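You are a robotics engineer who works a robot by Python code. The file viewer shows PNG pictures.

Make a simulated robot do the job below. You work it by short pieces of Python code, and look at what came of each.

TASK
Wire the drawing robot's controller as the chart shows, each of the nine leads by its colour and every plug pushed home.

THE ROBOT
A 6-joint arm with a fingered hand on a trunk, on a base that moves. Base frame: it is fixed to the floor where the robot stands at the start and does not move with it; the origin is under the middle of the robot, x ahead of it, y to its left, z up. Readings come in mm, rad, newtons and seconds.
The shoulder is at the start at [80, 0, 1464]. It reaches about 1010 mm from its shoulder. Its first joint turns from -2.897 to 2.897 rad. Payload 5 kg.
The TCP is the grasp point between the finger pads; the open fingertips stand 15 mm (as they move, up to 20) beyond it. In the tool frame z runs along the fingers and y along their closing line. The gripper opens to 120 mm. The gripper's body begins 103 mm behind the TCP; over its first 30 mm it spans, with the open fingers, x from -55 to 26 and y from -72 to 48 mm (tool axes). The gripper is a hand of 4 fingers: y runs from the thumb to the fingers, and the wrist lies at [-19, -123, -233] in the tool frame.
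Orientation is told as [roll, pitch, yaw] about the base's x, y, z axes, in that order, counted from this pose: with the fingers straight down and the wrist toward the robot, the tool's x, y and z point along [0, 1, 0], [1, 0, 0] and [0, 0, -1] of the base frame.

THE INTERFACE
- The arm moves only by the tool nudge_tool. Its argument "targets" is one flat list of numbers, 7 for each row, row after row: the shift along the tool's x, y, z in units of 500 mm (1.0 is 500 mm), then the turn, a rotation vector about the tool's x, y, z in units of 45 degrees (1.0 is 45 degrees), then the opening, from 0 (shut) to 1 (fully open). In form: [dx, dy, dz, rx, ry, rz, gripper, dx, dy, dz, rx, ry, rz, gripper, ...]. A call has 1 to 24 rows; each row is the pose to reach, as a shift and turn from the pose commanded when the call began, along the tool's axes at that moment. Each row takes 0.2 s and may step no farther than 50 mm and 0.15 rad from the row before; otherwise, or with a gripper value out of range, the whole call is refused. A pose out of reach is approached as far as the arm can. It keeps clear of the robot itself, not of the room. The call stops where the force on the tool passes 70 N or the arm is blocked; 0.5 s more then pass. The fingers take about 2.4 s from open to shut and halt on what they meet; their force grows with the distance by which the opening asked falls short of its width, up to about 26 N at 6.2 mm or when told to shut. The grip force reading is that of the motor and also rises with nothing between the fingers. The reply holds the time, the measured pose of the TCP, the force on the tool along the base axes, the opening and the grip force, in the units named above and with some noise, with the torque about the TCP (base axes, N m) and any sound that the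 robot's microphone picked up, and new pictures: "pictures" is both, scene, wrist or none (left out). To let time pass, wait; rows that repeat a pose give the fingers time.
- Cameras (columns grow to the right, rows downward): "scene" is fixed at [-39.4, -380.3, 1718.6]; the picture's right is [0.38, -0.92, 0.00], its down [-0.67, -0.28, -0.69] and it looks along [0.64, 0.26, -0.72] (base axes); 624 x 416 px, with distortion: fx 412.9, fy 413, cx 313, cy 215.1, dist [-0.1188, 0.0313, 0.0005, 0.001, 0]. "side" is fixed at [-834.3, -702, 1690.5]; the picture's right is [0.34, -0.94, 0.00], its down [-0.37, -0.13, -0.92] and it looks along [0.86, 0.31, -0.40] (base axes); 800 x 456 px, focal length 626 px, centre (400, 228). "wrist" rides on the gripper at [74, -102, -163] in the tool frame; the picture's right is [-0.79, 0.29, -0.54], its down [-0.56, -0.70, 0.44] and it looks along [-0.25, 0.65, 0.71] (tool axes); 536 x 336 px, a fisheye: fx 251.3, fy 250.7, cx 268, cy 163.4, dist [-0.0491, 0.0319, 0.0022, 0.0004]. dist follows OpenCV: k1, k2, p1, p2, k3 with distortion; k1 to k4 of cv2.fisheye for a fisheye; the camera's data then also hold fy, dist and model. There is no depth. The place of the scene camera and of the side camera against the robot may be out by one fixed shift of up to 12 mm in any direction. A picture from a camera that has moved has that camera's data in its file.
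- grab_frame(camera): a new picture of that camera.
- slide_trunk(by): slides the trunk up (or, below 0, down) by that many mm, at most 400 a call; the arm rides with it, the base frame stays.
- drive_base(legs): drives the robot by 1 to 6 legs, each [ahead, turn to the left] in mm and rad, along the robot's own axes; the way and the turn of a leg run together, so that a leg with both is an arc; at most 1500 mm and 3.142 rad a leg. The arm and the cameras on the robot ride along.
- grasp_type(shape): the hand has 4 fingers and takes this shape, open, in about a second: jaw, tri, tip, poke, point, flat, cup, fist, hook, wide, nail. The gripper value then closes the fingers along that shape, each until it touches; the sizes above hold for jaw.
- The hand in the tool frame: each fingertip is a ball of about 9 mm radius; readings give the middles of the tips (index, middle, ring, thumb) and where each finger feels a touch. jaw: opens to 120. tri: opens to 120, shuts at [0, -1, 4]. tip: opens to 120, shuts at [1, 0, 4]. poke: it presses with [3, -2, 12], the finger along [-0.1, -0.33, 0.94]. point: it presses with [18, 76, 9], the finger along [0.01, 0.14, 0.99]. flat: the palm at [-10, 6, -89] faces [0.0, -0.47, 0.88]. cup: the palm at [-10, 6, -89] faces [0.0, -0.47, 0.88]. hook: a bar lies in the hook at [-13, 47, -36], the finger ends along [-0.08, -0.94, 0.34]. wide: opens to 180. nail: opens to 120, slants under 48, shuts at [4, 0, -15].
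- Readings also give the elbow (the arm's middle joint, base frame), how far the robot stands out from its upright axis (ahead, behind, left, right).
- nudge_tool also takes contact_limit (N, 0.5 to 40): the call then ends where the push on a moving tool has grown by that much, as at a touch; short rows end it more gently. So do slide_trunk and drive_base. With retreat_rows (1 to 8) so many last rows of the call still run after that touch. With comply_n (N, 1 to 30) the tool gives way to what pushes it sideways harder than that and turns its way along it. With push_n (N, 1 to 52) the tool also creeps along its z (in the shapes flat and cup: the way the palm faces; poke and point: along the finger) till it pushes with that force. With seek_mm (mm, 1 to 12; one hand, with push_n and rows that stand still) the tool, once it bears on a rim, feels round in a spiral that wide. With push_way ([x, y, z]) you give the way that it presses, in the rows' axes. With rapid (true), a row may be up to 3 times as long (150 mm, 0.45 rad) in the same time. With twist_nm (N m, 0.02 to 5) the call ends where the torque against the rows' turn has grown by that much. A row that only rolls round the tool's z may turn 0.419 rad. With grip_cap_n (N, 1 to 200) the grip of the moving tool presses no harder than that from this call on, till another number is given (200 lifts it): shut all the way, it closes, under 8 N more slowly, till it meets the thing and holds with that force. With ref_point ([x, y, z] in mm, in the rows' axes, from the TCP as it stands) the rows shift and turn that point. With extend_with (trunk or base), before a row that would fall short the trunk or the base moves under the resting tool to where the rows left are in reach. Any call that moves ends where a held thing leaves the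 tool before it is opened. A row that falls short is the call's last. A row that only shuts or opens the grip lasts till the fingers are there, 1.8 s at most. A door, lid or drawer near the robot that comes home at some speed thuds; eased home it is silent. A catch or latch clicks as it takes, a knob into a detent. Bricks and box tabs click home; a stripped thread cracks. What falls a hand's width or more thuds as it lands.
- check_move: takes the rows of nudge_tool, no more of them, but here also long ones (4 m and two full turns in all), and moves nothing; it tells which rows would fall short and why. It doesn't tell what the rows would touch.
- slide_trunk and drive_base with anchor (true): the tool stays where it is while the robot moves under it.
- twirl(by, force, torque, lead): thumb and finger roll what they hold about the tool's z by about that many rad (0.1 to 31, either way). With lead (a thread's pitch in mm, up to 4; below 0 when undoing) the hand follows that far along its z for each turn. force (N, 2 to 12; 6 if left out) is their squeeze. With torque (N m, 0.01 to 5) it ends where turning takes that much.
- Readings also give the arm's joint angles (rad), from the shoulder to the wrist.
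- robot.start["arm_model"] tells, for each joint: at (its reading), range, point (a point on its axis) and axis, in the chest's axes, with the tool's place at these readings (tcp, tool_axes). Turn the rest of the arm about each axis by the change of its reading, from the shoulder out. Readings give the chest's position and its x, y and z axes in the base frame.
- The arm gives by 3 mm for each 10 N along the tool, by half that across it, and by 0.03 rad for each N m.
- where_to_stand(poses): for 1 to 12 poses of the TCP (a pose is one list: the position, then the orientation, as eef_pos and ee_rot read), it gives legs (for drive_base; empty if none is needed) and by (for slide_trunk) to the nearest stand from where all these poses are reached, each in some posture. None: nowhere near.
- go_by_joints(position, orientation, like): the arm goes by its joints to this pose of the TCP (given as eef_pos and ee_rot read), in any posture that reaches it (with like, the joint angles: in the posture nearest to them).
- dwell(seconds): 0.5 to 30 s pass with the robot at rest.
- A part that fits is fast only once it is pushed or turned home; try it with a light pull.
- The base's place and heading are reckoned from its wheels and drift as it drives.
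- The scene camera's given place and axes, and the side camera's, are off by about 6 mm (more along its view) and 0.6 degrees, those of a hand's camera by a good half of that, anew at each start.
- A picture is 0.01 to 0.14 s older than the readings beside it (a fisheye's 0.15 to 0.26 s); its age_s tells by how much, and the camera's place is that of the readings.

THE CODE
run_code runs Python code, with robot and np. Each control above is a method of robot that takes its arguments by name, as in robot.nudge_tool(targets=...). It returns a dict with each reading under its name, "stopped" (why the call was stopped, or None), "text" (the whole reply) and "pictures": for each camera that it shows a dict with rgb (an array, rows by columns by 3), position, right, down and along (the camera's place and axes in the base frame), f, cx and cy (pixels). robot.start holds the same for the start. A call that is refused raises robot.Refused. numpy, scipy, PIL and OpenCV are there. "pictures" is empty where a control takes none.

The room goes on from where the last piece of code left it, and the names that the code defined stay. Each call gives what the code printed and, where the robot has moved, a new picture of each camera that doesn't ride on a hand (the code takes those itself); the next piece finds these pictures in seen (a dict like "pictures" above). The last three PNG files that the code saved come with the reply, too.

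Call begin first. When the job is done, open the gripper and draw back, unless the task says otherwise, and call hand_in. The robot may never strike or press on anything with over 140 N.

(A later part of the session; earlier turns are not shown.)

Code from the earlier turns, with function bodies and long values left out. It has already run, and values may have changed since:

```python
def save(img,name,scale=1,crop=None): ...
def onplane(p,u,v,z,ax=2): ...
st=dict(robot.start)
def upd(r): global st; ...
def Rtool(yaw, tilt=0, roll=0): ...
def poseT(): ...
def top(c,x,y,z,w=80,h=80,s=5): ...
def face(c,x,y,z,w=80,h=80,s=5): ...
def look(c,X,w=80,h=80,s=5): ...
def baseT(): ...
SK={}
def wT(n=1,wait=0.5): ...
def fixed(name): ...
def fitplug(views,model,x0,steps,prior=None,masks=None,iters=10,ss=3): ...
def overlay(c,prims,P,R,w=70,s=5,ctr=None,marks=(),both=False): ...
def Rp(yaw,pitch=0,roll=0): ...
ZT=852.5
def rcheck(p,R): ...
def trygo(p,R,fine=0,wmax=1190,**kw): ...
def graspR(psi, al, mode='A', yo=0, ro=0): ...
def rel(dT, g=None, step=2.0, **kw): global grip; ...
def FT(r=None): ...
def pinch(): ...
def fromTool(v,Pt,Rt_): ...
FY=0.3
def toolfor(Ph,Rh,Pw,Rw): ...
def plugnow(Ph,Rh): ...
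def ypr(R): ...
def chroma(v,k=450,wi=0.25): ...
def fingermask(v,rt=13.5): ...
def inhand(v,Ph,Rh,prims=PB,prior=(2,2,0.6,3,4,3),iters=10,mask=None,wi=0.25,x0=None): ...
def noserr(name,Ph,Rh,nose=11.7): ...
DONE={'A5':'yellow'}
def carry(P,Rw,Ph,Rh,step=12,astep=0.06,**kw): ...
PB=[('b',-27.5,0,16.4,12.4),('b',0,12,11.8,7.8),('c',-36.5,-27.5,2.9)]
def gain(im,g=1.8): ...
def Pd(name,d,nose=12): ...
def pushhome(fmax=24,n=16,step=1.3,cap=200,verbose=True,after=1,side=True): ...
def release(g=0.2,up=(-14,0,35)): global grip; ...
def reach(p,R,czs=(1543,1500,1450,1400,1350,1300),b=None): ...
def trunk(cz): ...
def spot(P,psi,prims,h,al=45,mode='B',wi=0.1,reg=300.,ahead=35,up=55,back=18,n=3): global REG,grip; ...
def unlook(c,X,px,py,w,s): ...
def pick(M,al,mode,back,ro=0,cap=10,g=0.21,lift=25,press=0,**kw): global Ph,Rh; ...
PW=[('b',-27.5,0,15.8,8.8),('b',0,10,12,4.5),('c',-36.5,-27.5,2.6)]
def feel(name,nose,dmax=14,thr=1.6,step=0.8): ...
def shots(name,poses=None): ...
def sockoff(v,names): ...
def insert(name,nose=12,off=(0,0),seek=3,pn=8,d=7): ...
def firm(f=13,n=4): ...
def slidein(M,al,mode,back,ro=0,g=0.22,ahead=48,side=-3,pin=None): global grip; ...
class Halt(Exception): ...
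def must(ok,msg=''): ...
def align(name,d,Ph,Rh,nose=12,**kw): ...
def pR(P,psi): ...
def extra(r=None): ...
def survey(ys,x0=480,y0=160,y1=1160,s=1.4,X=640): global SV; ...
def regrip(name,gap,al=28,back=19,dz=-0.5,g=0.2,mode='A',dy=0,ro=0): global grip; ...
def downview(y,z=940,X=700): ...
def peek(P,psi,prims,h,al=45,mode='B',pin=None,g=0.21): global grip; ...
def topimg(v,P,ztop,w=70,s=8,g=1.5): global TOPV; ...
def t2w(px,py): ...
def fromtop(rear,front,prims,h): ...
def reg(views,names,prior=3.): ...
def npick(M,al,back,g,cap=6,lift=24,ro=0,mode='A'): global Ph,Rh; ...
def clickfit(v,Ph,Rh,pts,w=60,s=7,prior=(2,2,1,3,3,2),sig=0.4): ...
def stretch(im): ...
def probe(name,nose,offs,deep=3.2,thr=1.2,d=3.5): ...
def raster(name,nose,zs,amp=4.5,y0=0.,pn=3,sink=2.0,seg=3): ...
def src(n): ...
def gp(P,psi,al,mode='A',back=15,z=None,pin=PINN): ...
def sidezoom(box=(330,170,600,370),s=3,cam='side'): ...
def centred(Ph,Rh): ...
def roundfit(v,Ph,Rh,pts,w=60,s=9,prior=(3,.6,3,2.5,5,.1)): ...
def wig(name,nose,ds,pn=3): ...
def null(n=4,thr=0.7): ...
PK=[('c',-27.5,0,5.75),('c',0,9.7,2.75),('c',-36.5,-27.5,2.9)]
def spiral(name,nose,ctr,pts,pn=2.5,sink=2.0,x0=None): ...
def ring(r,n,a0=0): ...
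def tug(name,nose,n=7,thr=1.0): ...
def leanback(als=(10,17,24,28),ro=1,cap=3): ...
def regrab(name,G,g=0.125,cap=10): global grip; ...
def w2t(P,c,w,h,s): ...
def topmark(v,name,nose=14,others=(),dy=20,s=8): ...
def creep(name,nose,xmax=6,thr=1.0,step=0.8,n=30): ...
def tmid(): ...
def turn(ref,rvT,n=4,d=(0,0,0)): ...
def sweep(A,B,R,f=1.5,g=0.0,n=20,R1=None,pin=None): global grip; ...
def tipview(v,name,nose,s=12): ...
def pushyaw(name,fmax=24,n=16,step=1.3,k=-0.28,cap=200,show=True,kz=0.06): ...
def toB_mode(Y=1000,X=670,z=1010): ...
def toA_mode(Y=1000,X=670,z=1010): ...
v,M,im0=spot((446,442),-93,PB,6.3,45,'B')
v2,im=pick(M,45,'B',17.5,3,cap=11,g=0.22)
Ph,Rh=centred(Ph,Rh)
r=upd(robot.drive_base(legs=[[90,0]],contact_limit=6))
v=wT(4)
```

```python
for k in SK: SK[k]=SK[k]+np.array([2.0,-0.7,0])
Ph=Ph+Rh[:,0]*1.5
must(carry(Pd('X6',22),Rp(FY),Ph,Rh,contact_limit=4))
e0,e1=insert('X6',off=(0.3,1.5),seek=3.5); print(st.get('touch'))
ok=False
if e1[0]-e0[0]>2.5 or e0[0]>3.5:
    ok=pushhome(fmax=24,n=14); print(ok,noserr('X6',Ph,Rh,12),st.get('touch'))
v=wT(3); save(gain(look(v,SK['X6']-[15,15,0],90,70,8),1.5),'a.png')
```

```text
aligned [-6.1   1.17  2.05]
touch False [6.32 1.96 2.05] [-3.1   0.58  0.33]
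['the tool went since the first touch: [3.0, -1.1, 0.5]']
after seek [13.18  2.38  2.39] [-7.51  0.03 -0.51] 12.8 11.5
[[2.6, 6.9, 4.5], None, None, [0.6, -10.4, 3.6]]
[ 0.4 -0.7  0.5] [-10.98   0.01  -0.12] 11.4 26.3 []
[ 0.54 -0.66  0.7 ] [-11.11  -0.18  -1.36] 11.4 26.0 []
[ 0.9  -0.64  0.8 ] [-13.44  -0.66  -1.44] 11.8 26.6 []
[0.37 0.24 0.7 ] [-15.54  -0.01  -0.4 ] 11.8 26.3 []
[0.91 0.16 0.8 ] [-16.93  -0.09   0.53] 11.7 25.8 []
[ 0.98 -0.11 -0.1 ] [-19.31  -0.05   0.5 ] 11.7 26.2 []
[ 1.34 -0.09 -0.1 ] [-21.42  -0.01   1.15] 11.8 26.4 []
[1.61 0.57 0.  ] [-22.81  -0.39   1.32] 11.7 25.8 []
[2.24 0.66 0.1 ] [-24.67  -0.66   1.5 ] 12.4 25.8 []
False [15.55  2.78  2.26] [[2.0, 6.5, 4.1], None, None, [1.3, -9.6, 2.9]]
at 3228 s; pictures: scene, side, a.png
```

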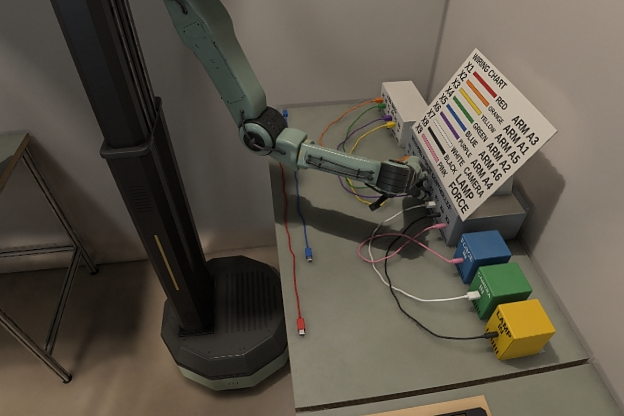

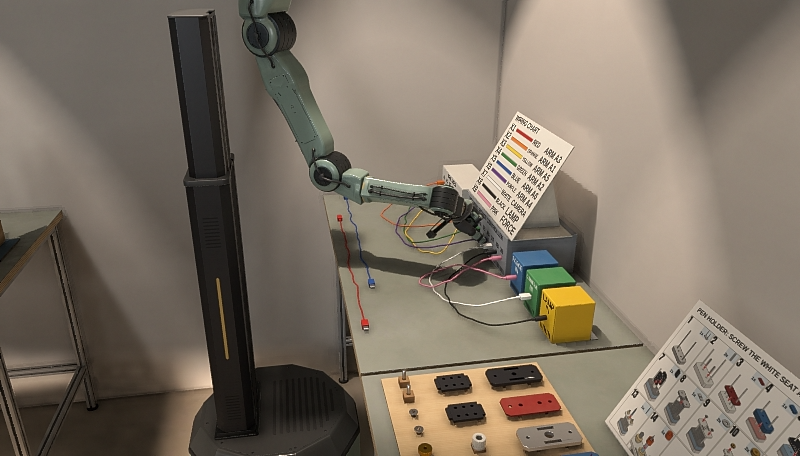

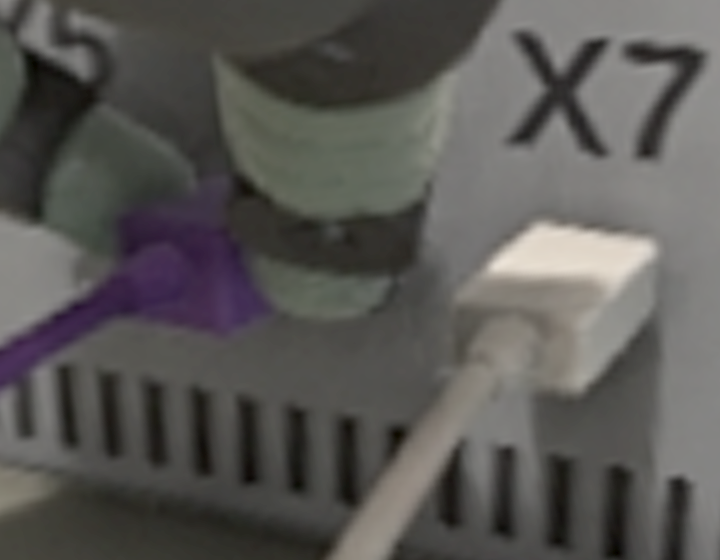

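```python
release(g=0.18,up=(-25,0,35)); rel([-20,-10,45],step=8)
must(trygo([660,600,1010.],Rtool(40,-15))); must(trygo([660,560,1000.],Rtool(-30,10)))
def checkview(y,w=150,X=690):
    must(trygo([X,y-45,975.],graspR(0,15,'A',0,25))); v=wT(5); return v,gain(top(v,745,y,903,w,60,8),1.6)
v,im=checkview(SK['X6'][1]+15,w=180); save(im,'a.png')
```

```text
release at [-15.4   -1.08   0.54]
at 3247 s; pictures: scene, side, a.png
```

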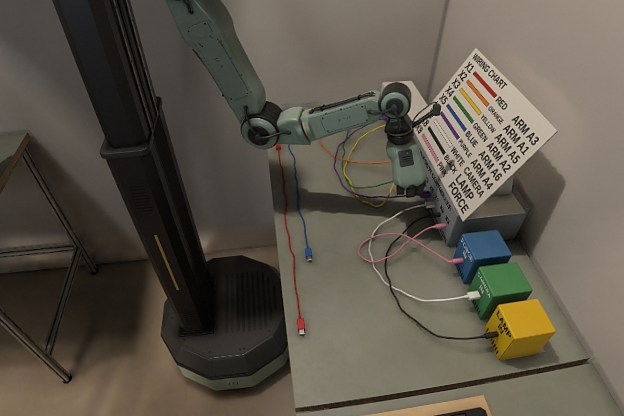

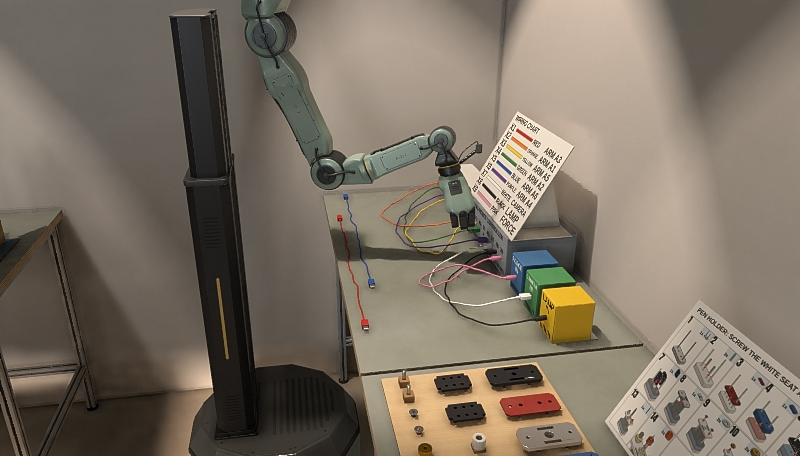

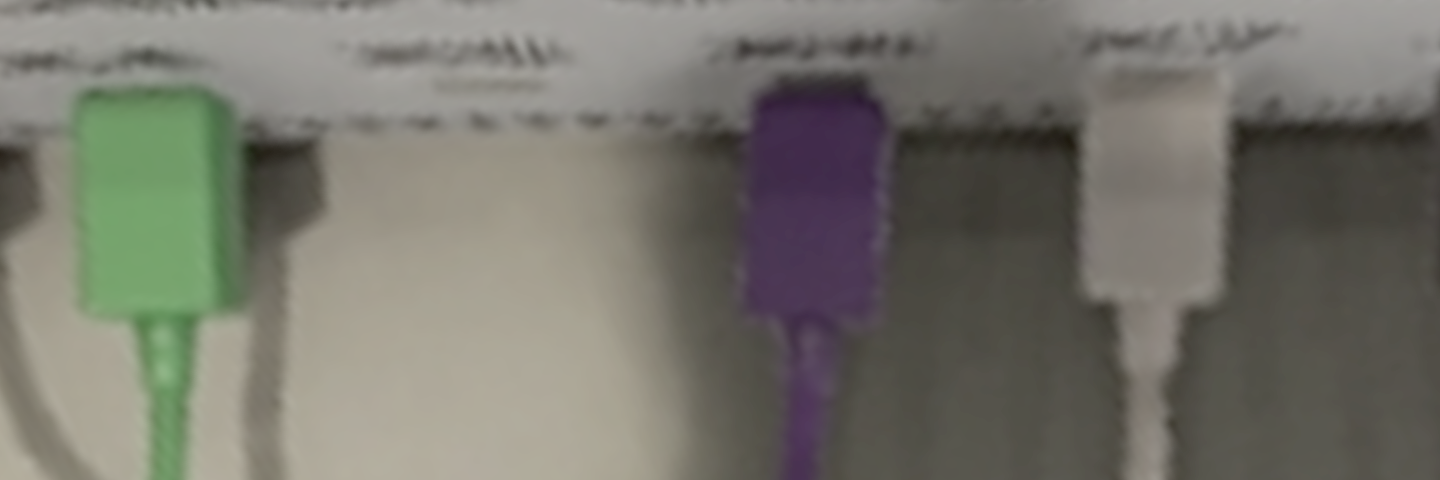

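```python
print(SK['X6'],SK['X5'])
dx=765.3-SK['X6'][0]
for k in SK: SK[k]=SK[k]+np.array([dx*0.7,2.4,0])
regrip('X6',2.0,al=28,back=18,dz=-0.3,g=0.195,dy=0.7,ro=-1.5); print(null())
print(pushyaw('X6',fmax=27,n=18,k=0.0,cap=200,kz=0.0)); print(pinch()-SK['X6'],st.get('touch'))
```

```text
[762.02 617.21 900.78] [761.7  658.94 900.84]
at [-0.58  0.68 -1.78] [0.23 0.79 0.7 ]
gripped 15.0 11.1 [-0.1  -0.28 -0.17] [[2.2, 8.3, 4.4], None, None, [0.0, -8.4, 3.6]]
[-0.1  -0.28 -0.17]
[-0.44 -1.24  1.43] [-2.32 -0.22 -0.06] 0.0 13.1 []
[-1.5   0.31  1.53] [-4.44 -0.17 -0.12] 0.0 13.1 []
[-1.64  0.28  1.53] [-5.1  -0.53  0.24] 0.0 13.0 []
[-1.37  0.35  1.63] [-7.   -0.48  0.42] 0.0 13.0 []
[-1.    0.24  1.42] [-9.44 -0.75 -0.19] 0.0 13.0 []
[ 3.56 -1.54  1.3 ] [-9.53 -0.49  0.08] 0.0 13.1 ['heard: snap']
[ 3.28 -1.27  1.11] [-11.42   0.55   0.05] 0.0 13.1 []
True
[-16.89  -0.36  -1.23] [[2.3, 8.8, 4.7], None, None, [0.1, -7.8, 2.8]]
at 3268 s; pictures: scene, side, a.png
```

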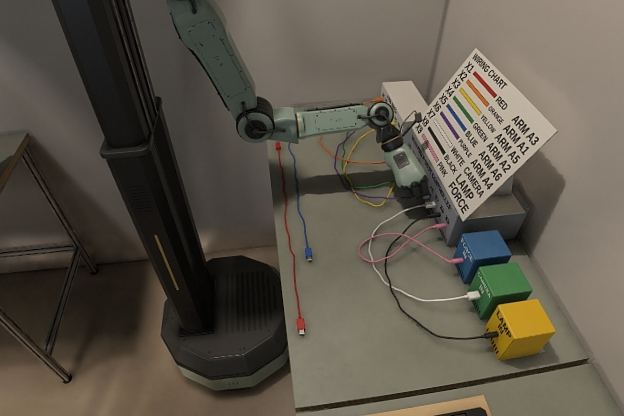

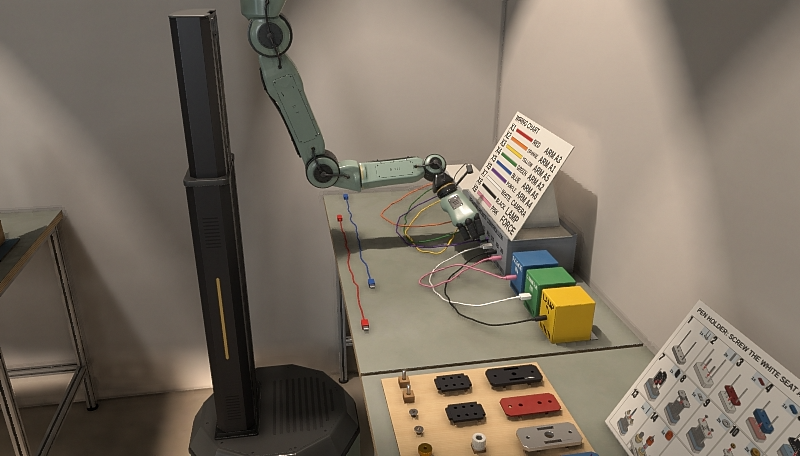

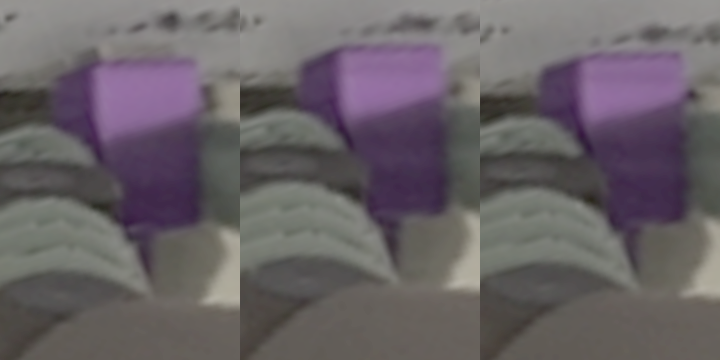

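```python
firm(16); release(g=0.18,up=(-25,2,35)); DONE['X6']='purple'
rel([-30,0,45],step=8); must(trygo([640,850,1010.],graspR(30,20,'A'))); trunk(1530)
must(trygo([520,1060,980.],graspR(70,25,'A'))); must(trygo([420,1110,950.],graspR(90,25,'A'))); grip=0.22
v=wT(3); save(gain(top(v,420,1100,ZT+6,280,240,3),1.3),'b.png')
v,M,im0=spot((385,1192),90,PB,6.3,25,'A'); must(v is not None); save(im0,'c.png')
```

```text
firm [-16.16   0.88  -0.12] []
release at [-10.38  -0.06   0.21]
trunk 1530.5 None [ 641.1   849.95 1009.  ]
spot [ 376.36 1189.78   90.08] [13.4]
at 3289 s; pictures: scene, side, b.png, c.png
```

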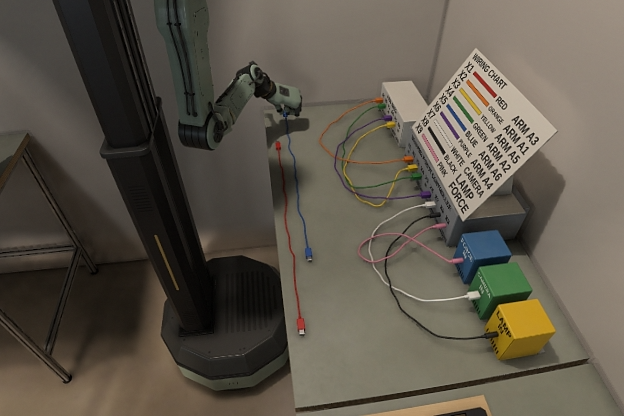

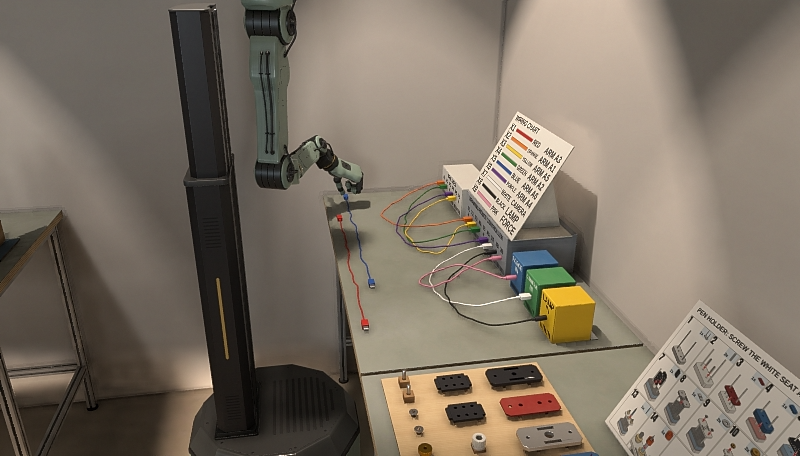

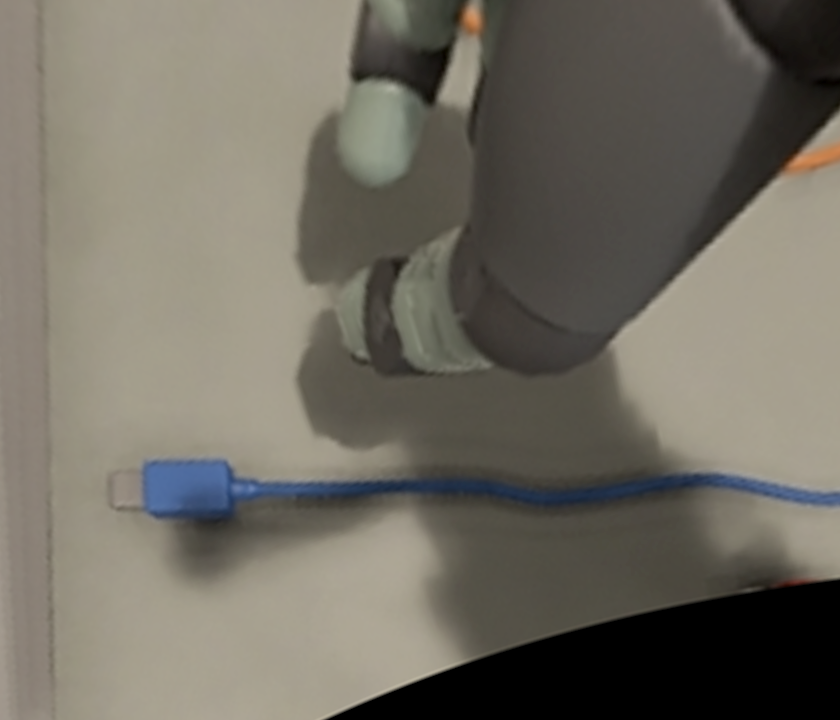

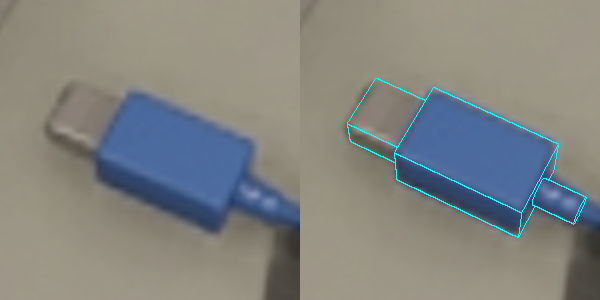

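```python
import inspect
v2,im=pick(M,25,'A',16.5,-1.5,cap=11,g=0.22)
print(np.round(Ph,1), np.round(Rh,3))
print(st['text'][:900] if 'text' in st else st.keys())
try:
    save(im,'a')
except Exception as e:
    print('save',e)
```

```text
down [ 1.14 -0.68  1.63] [(867.2, 0.8), (866.9, 2.19)] [ 0.43 -0.06  0.71] tip z 10.871252292509666 11.396843303317723
gripped 13.1 5.3 [-0.19 -0.23  0.17] [[1.9, 8.8, 5.1], None, None, [0.3, -8.2, 4.2]] []
lifted 13.0 5.1 [[1.8, 8.7, 5.3], None, None, [0.0, -7.7, 4.0]]
[13.9 -1.9 15.3] [[ 0.91  0.01  0.42]
 [-0.   -1.    0.03]
 [ 0.42 -0.03 -0.91]]
time_s: 3306.1
eef_pos: [1202.4, 266.6, 890.8]
ee_rot: [0.438, -0.026, -1.043]
contact_force: [-0.3, 0.4, -0.4]
mean force: [-0.28, -0.13, -0.48]
torque: [-0.03, -0.01, 0.01]
finger_gap: 13.0
gripper_force: 5.1
shape: tip
fingertips: [[2.2, 15.8, 6.0], [-10.9, -4.0, -67.7], [-32.6, -5.7, -74.4], [0.7, -15.6, 2.5]]
touch: [[1.8, 8.7, 5.3], -, -, [0.0, -7.7, 4.0]]
joint angles: [-1.269, -0.133, 0.0, 1.726, -0.607, -1.063, 1.58]
elbow: [703.3, 233.5, 1120.2]
trunk travel left (down, up): [-810.0, 30.0]
robot x, y, heading: [679.9, 312.3, -1.029]
stands out: [356.0, 296.0, 441.0, 338.0]
chest position: [679.7, 309.1, 1530.5]
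chest axes: [[0.5155, -0.8569, 0.0], [0.8569, 0.5155, 0.0], [0.0, 0.0, 1.0]]
stops so far: 1, the hardest at 71 N
save unknown file extension:
at 3306 s; pictures: scene, side
```

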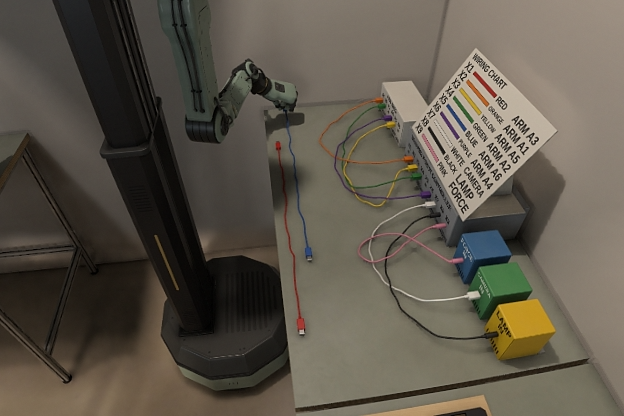

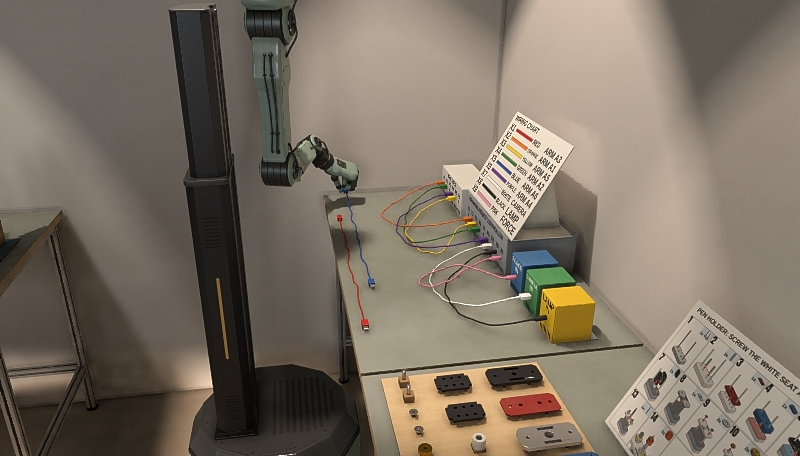

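```python
save(im,'a.png')
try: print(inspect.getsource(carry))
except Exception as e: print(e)
Ph,Rh=centred(Ph,Rh)
print(np.round(Ph,1), np.round(Rh,3))
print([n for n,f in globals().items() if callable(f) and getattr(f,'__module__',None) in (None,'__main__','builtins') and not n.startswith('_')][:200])
```

```text
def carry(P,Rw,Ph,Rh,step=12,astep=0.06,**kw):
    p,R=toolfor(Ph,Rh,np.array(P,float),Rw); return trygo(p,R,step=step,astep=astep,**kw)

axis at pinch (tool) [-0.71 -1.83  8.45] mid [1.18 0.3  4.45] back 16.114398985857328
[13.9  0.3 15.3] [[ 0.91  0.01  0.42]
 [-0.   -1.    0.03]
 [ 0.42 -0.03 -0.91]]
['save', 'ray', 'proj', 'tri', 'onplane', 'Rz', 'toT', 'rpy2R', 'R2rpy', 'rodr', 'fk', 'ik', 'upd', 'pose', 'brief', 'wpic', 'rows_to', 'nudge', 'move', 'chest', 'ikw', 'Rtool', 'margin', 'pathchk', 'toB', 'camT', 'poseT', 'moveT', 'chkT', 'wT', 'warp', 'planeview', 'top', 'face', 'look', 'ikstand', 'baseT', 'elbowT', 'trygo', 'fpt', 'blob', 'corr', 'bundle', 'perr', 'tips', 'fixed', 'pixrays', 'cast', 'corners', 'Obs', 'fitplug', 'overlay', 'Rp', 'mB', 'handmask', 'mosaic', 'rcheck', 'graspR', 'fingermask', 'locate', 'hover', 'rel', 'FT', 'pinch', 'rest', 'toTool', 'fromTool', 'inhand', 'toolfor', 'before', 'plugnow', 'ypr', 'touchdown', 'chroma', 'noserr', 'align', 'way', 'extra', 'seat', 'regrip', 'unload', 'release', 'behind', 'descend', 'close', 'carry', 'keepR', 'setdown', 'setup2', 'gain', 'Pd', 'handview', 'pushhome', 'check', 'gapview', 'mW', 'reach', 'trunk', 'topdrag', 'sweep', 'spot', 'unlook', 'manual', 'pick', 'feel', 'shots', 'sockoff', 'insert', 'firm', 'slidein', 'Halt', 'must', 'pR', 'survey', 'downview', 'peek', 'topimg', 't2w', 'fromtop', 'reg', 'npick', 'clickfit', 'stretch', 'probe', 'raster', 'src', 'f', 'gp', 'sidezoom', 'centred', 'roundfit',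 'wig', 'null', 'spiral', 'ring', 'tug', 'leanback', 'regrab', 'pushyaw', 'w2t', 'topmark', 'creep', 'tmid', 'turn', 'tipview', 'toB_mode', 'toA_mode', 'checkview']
at 3306 s; pictures: a.png
```

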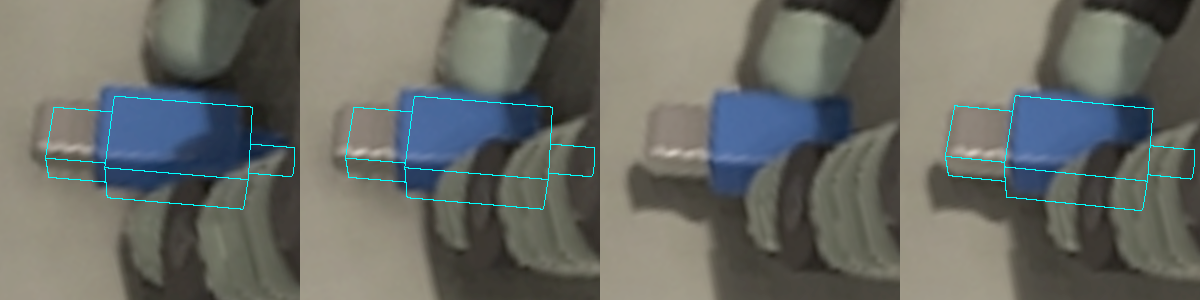

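```python
print(baseT(), st['chest position'])
for d in (22,0):
    p,R=toolfor(Ph,Rh,SK['A6']+Rp(FY)@[-12-d,0,0],Rp(FY)); print(p,reach(p,R))
    b=np.array(baseT()); b[0]=135; print('135',reach(p,R,b=b))
```

```text
(np.float64(73.38990097733685), np.float64(744.5866117749746), np.float64(0.7426428810383001)) [679.7, 309.1, 1530.5]
[709.75 951.79 908.47] ['0.46/261', '0.35/253', '0.24/250', '0.15/254', '0.06/262', '  --  ']
135 ['0.34/209', '0.24/205', '0.14/205', '0.05/211', '  --  ', '  --  ']
[731.75 951.9  908.47] ['0.51/283', '0.39/272', '0.28/268', '0.19/270', '0.10/277', '0.02/288']
135 ['0.38/226', '0.28/221', '0.18/221', '0.08/226', '  --  ', '  --  ']
at 3306 s; pictures: none, as the robot has not moved
```

```python
P,R=plugnow(Ph,Rh); print(P,ypr(R))
must(carry([390,1150,ZT+100],Rp(85),Ph,Rh,contact_limit=6))
must(carry([480,1070,ZT+115],Rp(55),Ph,Rh,contact_limit=6))
must(carry([580,1000,ZT+115],Rp(20),Ph,Rh,contact_limit=6))
print(FT(),st['finger_gap'])
for d in (22,-3):
    p,R=toolfor(Ph,Rh,Pd('A6',d),Rp(FY)); print(rcheck(p,R)[:300])
```

```text
[ 376.95 1191.71  882.86] [90.08 -0.    0.  ]
[-0.73  0.54 -0.6 ] 13.2
every row is in reach
every row is in reach
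at 3320 s; pictures: scene, side
```

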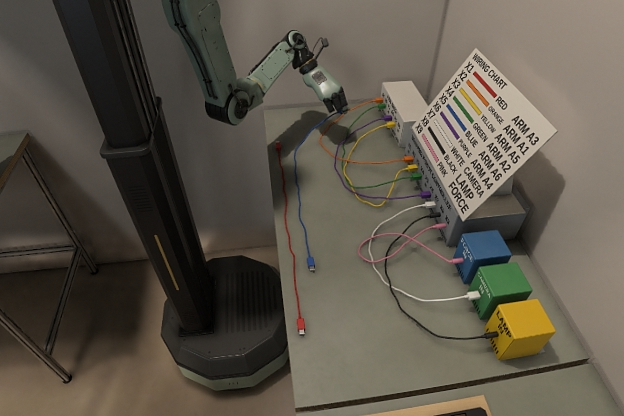

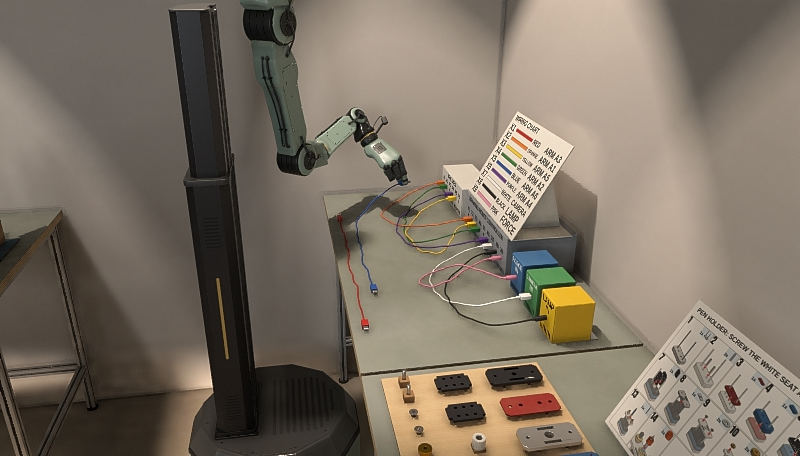

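```python
must(carry([690,950,ZT+95],Rp(FY),Ph,Rh,contact_limit=6))
v=wT(3); d=sockoff(v,['A6','A3']); print(d)
must(carry(Pd('A6',22),Rp(FY),Ph,Rh,contact_limit=6,fine=1))
v=wT(4); d2=sockoff(v,['A6','A3']); print(d2, FT())
x,sd,rms,Mi,PR=inhand(v,Ph,Rh,prims=M[0]); print(x,sd,rms)
save(np.hstack([gain(overlay(v,M[0],*fromTool(v,Ph,Rh),w=70,marks=[SK['A6']]),1.6),gain(overlay(v,*Mi,w=70,both=True,marks=[SK['A6']]),1.6)]),'a.png')
save(gain(v['rgb'],1.4),'b.png')
```

```text
None
None [ 0.08 -0.15  0.1 ]
[ 0.95 -0.1  -1.    2.81  3.81 -2.47] [0.17 0.36 0.53 1.02 1.63 2.43] [10.4]
at 3330 s; pictures: scene, side, a.png, b.png
```

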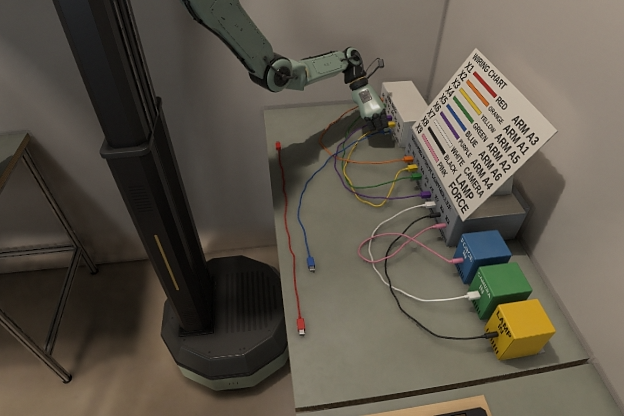

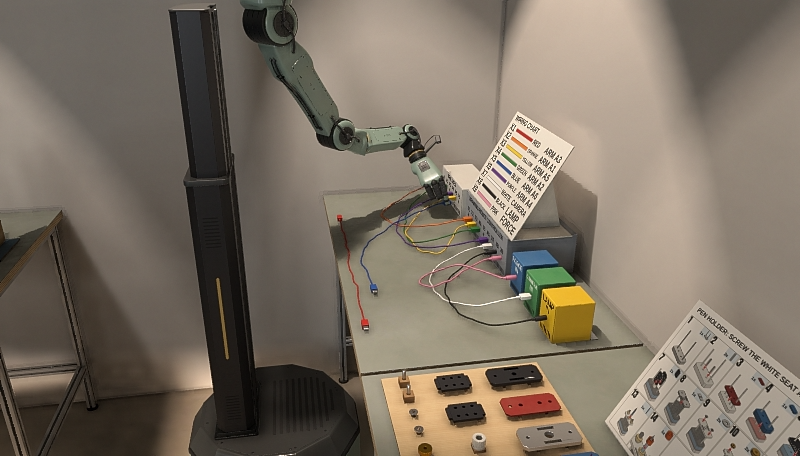

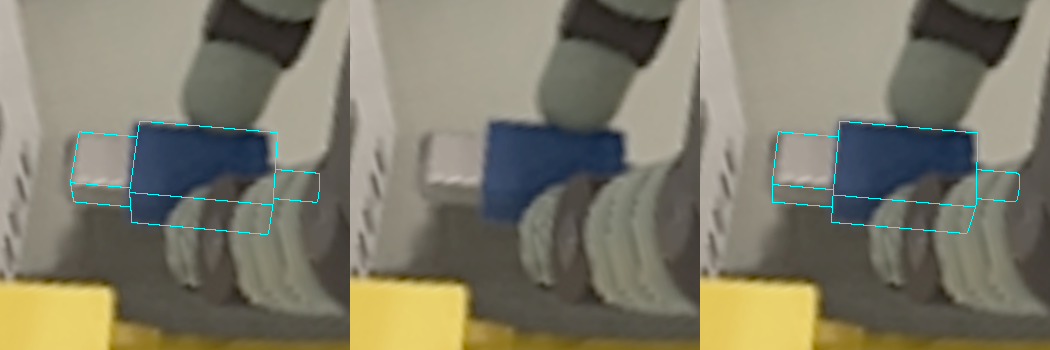

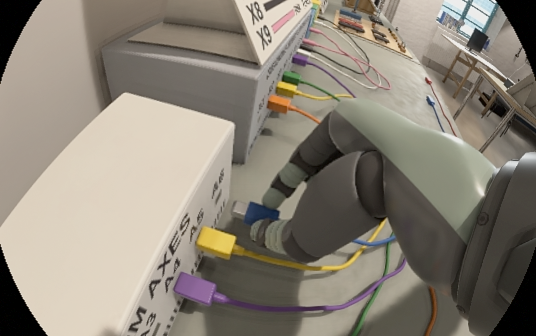

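```python
save(np.hstack([gain(overlay(v,PB[:1],SK[k]+[0,0,.5],Rp(FY),w=50,s=8),1.3) for k in ('A5','A4')]),'a.png')
for k in ('A5','A4'):
    mod=lambda x:(PB[:1],SK[k]+[x[0],x[1],.5+x[2]],Rp(FY))
    try:
        x_,sd_,r_=fitplug([chroma(v,wi=0.25)],mod,np.zeros(3),[.4,.4,.4],prior=(3,3,0.5),masks=[fingermask(v)],iters=8,ss=3); print(k,x_,sd_,r_)
    except Exception as e: print(e)
```

```text
A5 [-6.25 -2.    1.57] [0.12 0.17 0.38] [23.1]
A4 [-6.08 -2.35  0.19] [0.16 0.12 0.45] [11.9]
at 3330 s; pictures: a.png
```

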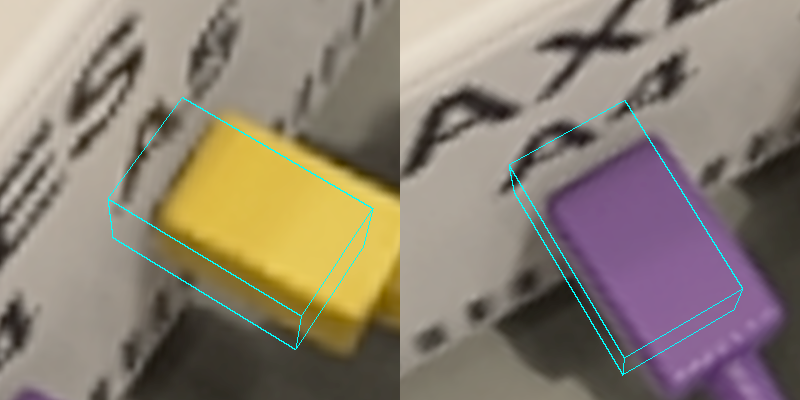

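```python
for k in SK: SK[k]=SK[k]+np.array([-6.1,-2.2,0])
must(carry(Pd('A6',14),Rp(FY),Ph,Rh,contact_limit=6,fine=1))
v=wT(4)
for k in ('A5','A4'):
    mod=lambda x:(PB[:1],SK[k]+[x[0],x[1],.5+x[2]],Rp(FY))
    x_,sd_,r_=fitplug([chroma(v,wi=0.25)],mod,np.zeros(3),[.4,.4,.4],prior=(3,3,0.5),masks=[fingermask(v)],iters=8,ss=3); print(k,x_,sd_,r_)
x,sd,rms,Mi,PR=inhand(v,Ph,Rh,prims=M[0]); print(x,sd,rms)
save(np.hstack([gain(overlay(v,PB[:1],SK[k]+[0,0,.5],Rp(FY),w=50,s=7),1.3) for k in ('A5','A4')]+[gain(overlay(v,*Mi,w=70,marks=[SK['A6']]),1.6)]),'a.png')
```

```text
A5 [1.19 0.92 1.58] [0.12 0.16 0.39] [25.9]
A4 [1.15 0.78 0.45] [0.16 0.12 0.45] [14.7]
[ 2.    0.58 -0.87  2.25  2.71 -1.86] [0.2  0.33 0.51 1.12 1.7  2.45] [10.2]
at 3333 s; pictures: scene, side, a.png
```

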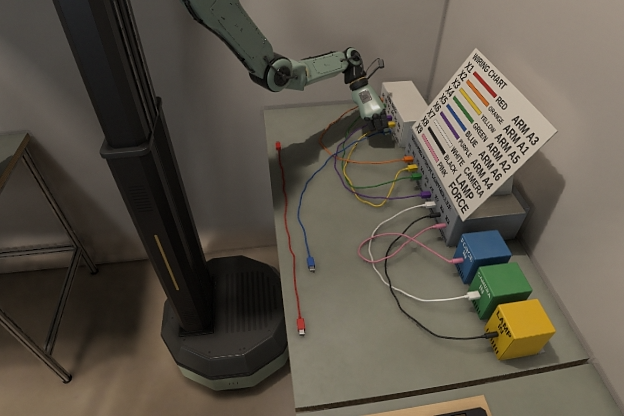

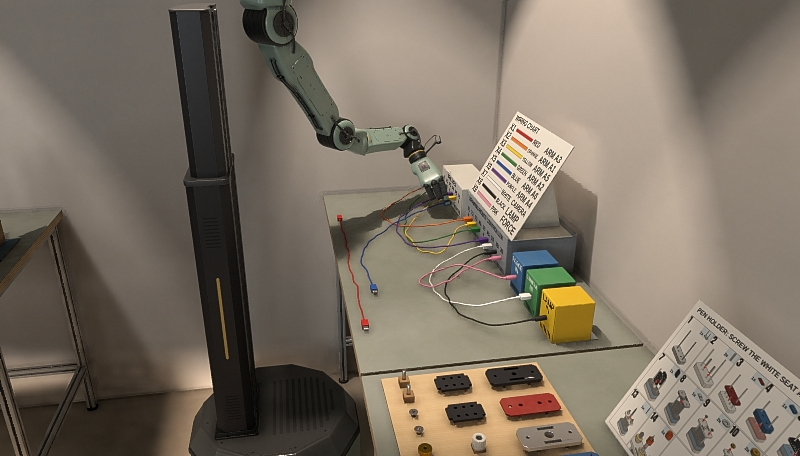

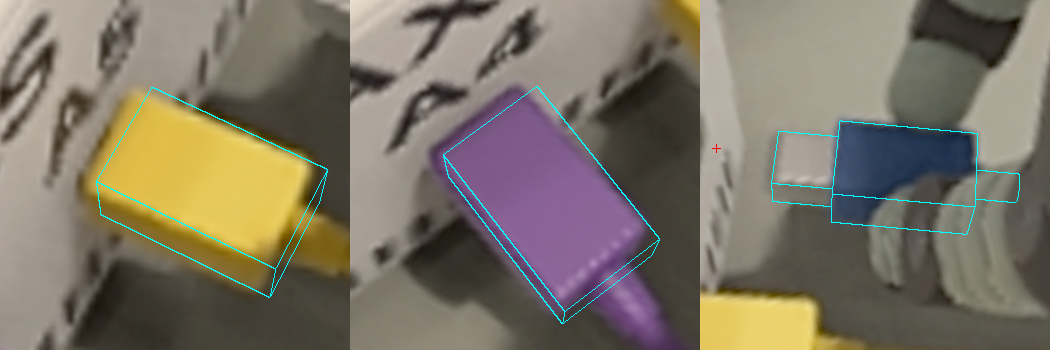

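```python
Ph,Rh=PR
for k in SK: SK[k]=SK[k]+np.array([1.1,0.8,0])
e0,e1=insert('A6',off=(0,0.8),seek=3.5)
v=wT(3); save(np.hstack([gain(top(v,SK['A6'][0]-20,SK['A6'][1],901,50,70,6),1.7)]),'a.png')
```

```text
aligned [-6.79  0.2   0.71]
touch True [ 4.91 -0.44  1.11] [-2.24 -0.19 -0.22]
['the tool went since the first touch: [3.1, -3.2, 1.4]', 'stopped in row 6: it sank and bears again, or is held from two sides; the commanded pose is now the measured one']
after seek [11.37  0.61  1.64] [-3.89 -0.27  0.61] 14.7 11.2
at 3348 s; pictures: scene, side, a.png
```

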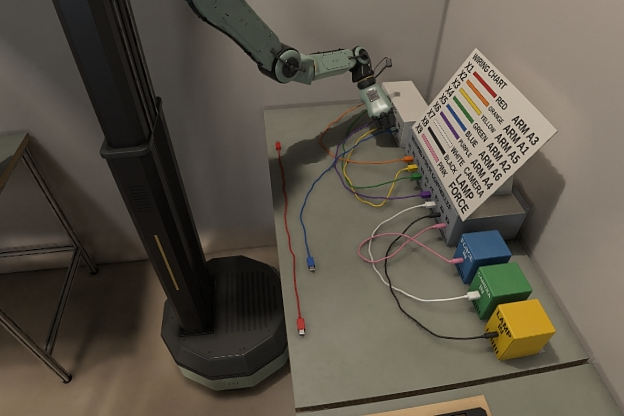

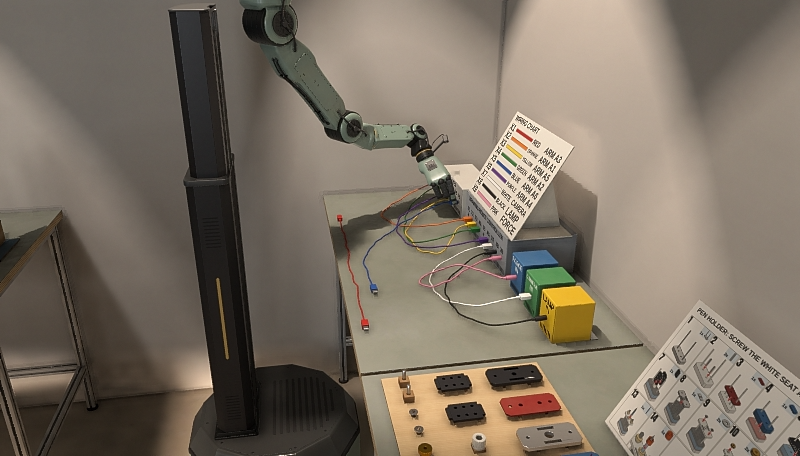

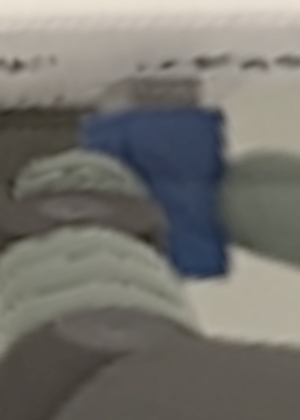

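```python
ok=pushhome(fmax=22,n=14); print(ok)
v=wT(3); save(np.hstack([gain(top(v,SK['A6'][0]-20,SK['A6'][1]+20,903,100,70,6),1.7)]),'a.png')
```

```text
[ 0.12 -0.19  0.  ] [-4.4  -0.61  0.25] 12.0 25.6 []
[1.31 0.86 0.2 ] [-6.26 -0.23  0.57] 11.9 26.2 []
[1.88 0.64 0.2 ] [-9.2  -0.46  1.6 ] 11.9 26.4 []
[2.94 1.06 0.9 ] [-11.38  -0.96   0.45] 11.9 26.4 []
[3.3  1.08 1.  ] [-13.72  -0.7    1.22] 11.9 25.7 []
[3.77 0.7  0.  ] [-15.03  -0.98   1.47] 11.9 26.8 []
[6.57 1.14 0.3 ] [-12.08   0.61   0.11] 12.1 25.9 ['heard: snap']
[6.67 1.31 0.3 ] [-13.55   0.32  -0.36] 12.1 26.3 []
True
at 3359 s; pictures: scene, side, a.png
```

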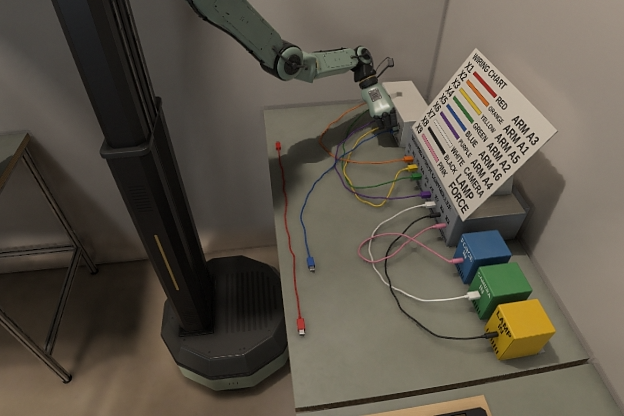

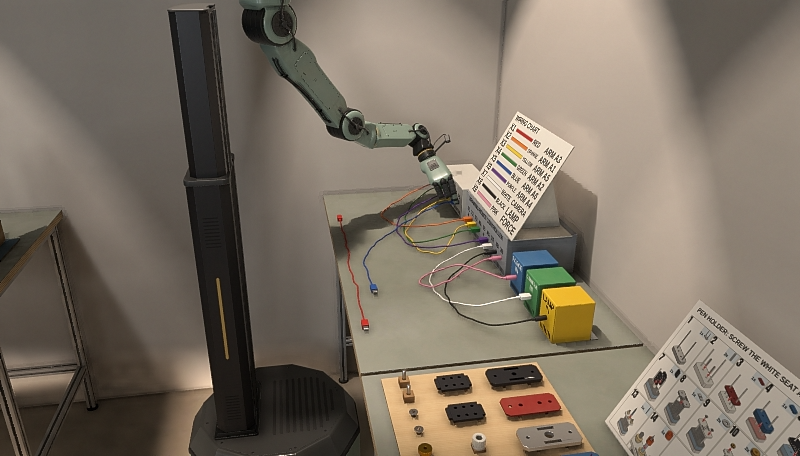

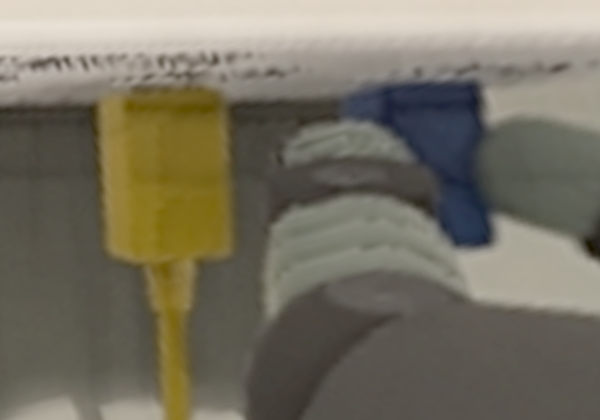

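```python
firm(16); release(g=0.19,up=(-25,0,35)); DONE['A6']='blue'
v,im=checkview(985,w=170); save(im,'a.png'); save(gain(v['rgb'],1.3),'b.png')
```

```text
firm [-17.12   0.82  -0.45] []
release at [-14.68   0.4    0.07]
at 3373 s; pictures: scene, side, a.png, b.png
```

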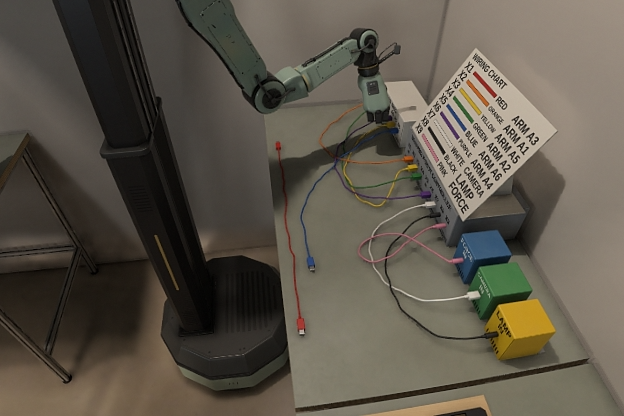

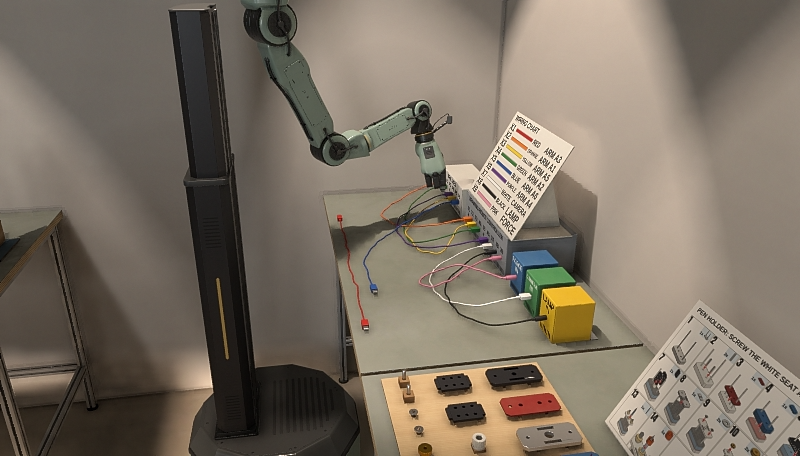

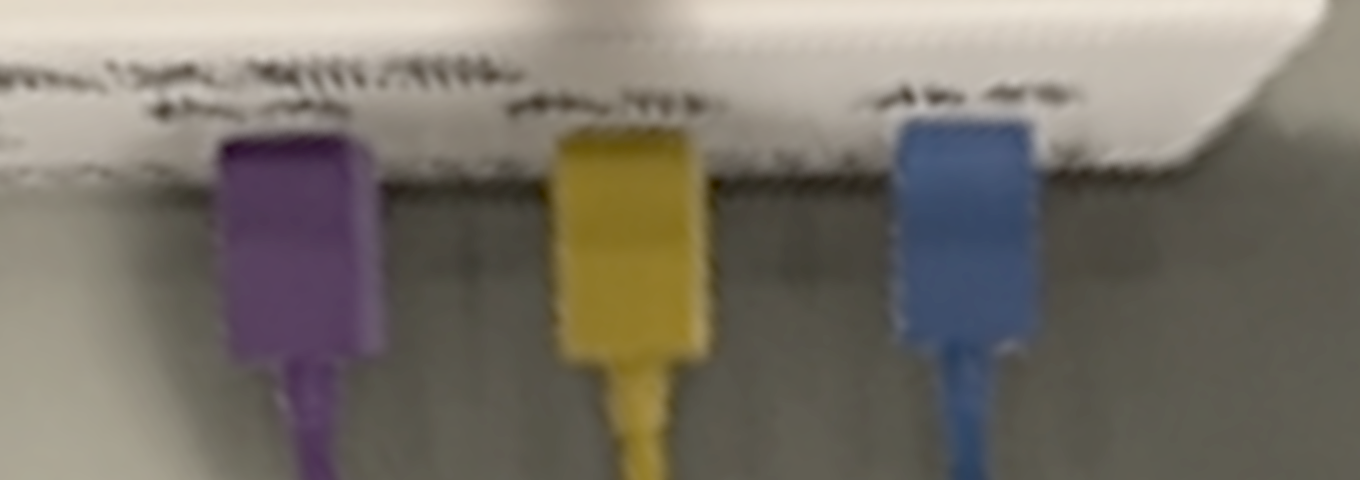

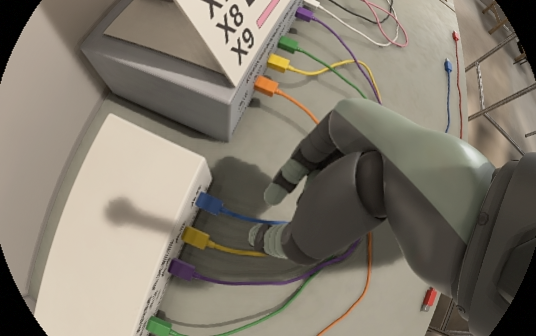

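```python
toB_mode()
```

```text
at 3381 s; pictures: scene, side
```

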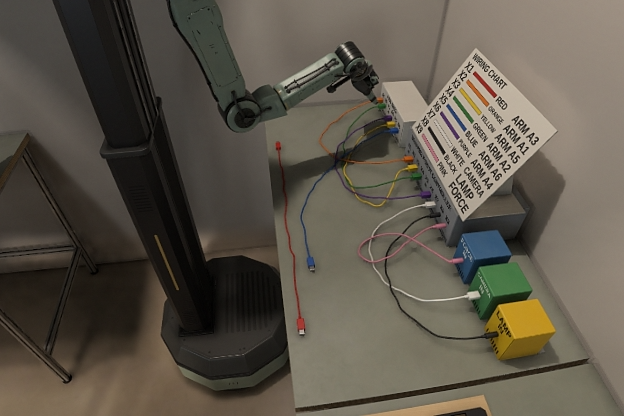

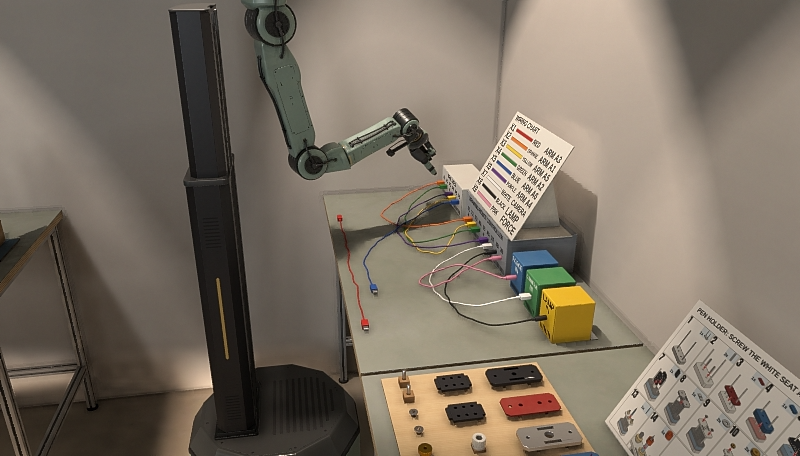

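```python
c=fixed('scene')
for uv in [(311,266),(309,255),(301,328),(278,146)]: print(uv,onplane(c,*uv,ZT+6))
must(trygo([640,650,1000.],graspR(-10,45,'B')))
v=wT(3); print(sockoff(v,['X1','X5']))
save(gain(v['rgb'],1.3),'b.png')
r=upd(robot.drive_base(legs=[[-118,0]],contact_limit=6)); print(r['stopped'],baseT())
trunk(1500)
```

```text
(311, 266) [391.06 410.31 858.5 ]
(309, 255) [390.64 446.79 858.5 ]
(301, 328) [344.5  237.43 858.5 ]
(278, 146) [346.4  933.57 858.5 ]
  X5 [ 0.   -1.42  1.45]
[ 0.   -1.42  1.45]
None (np.float64(-46.51994936370932), np.float64(740.7619822258685), np.float64(0.45616398347287657))
trunk 1500.8 None [ 521.68  650.34 1000.8 ]
at 3389 s; pictures: scene, side, b.png
```

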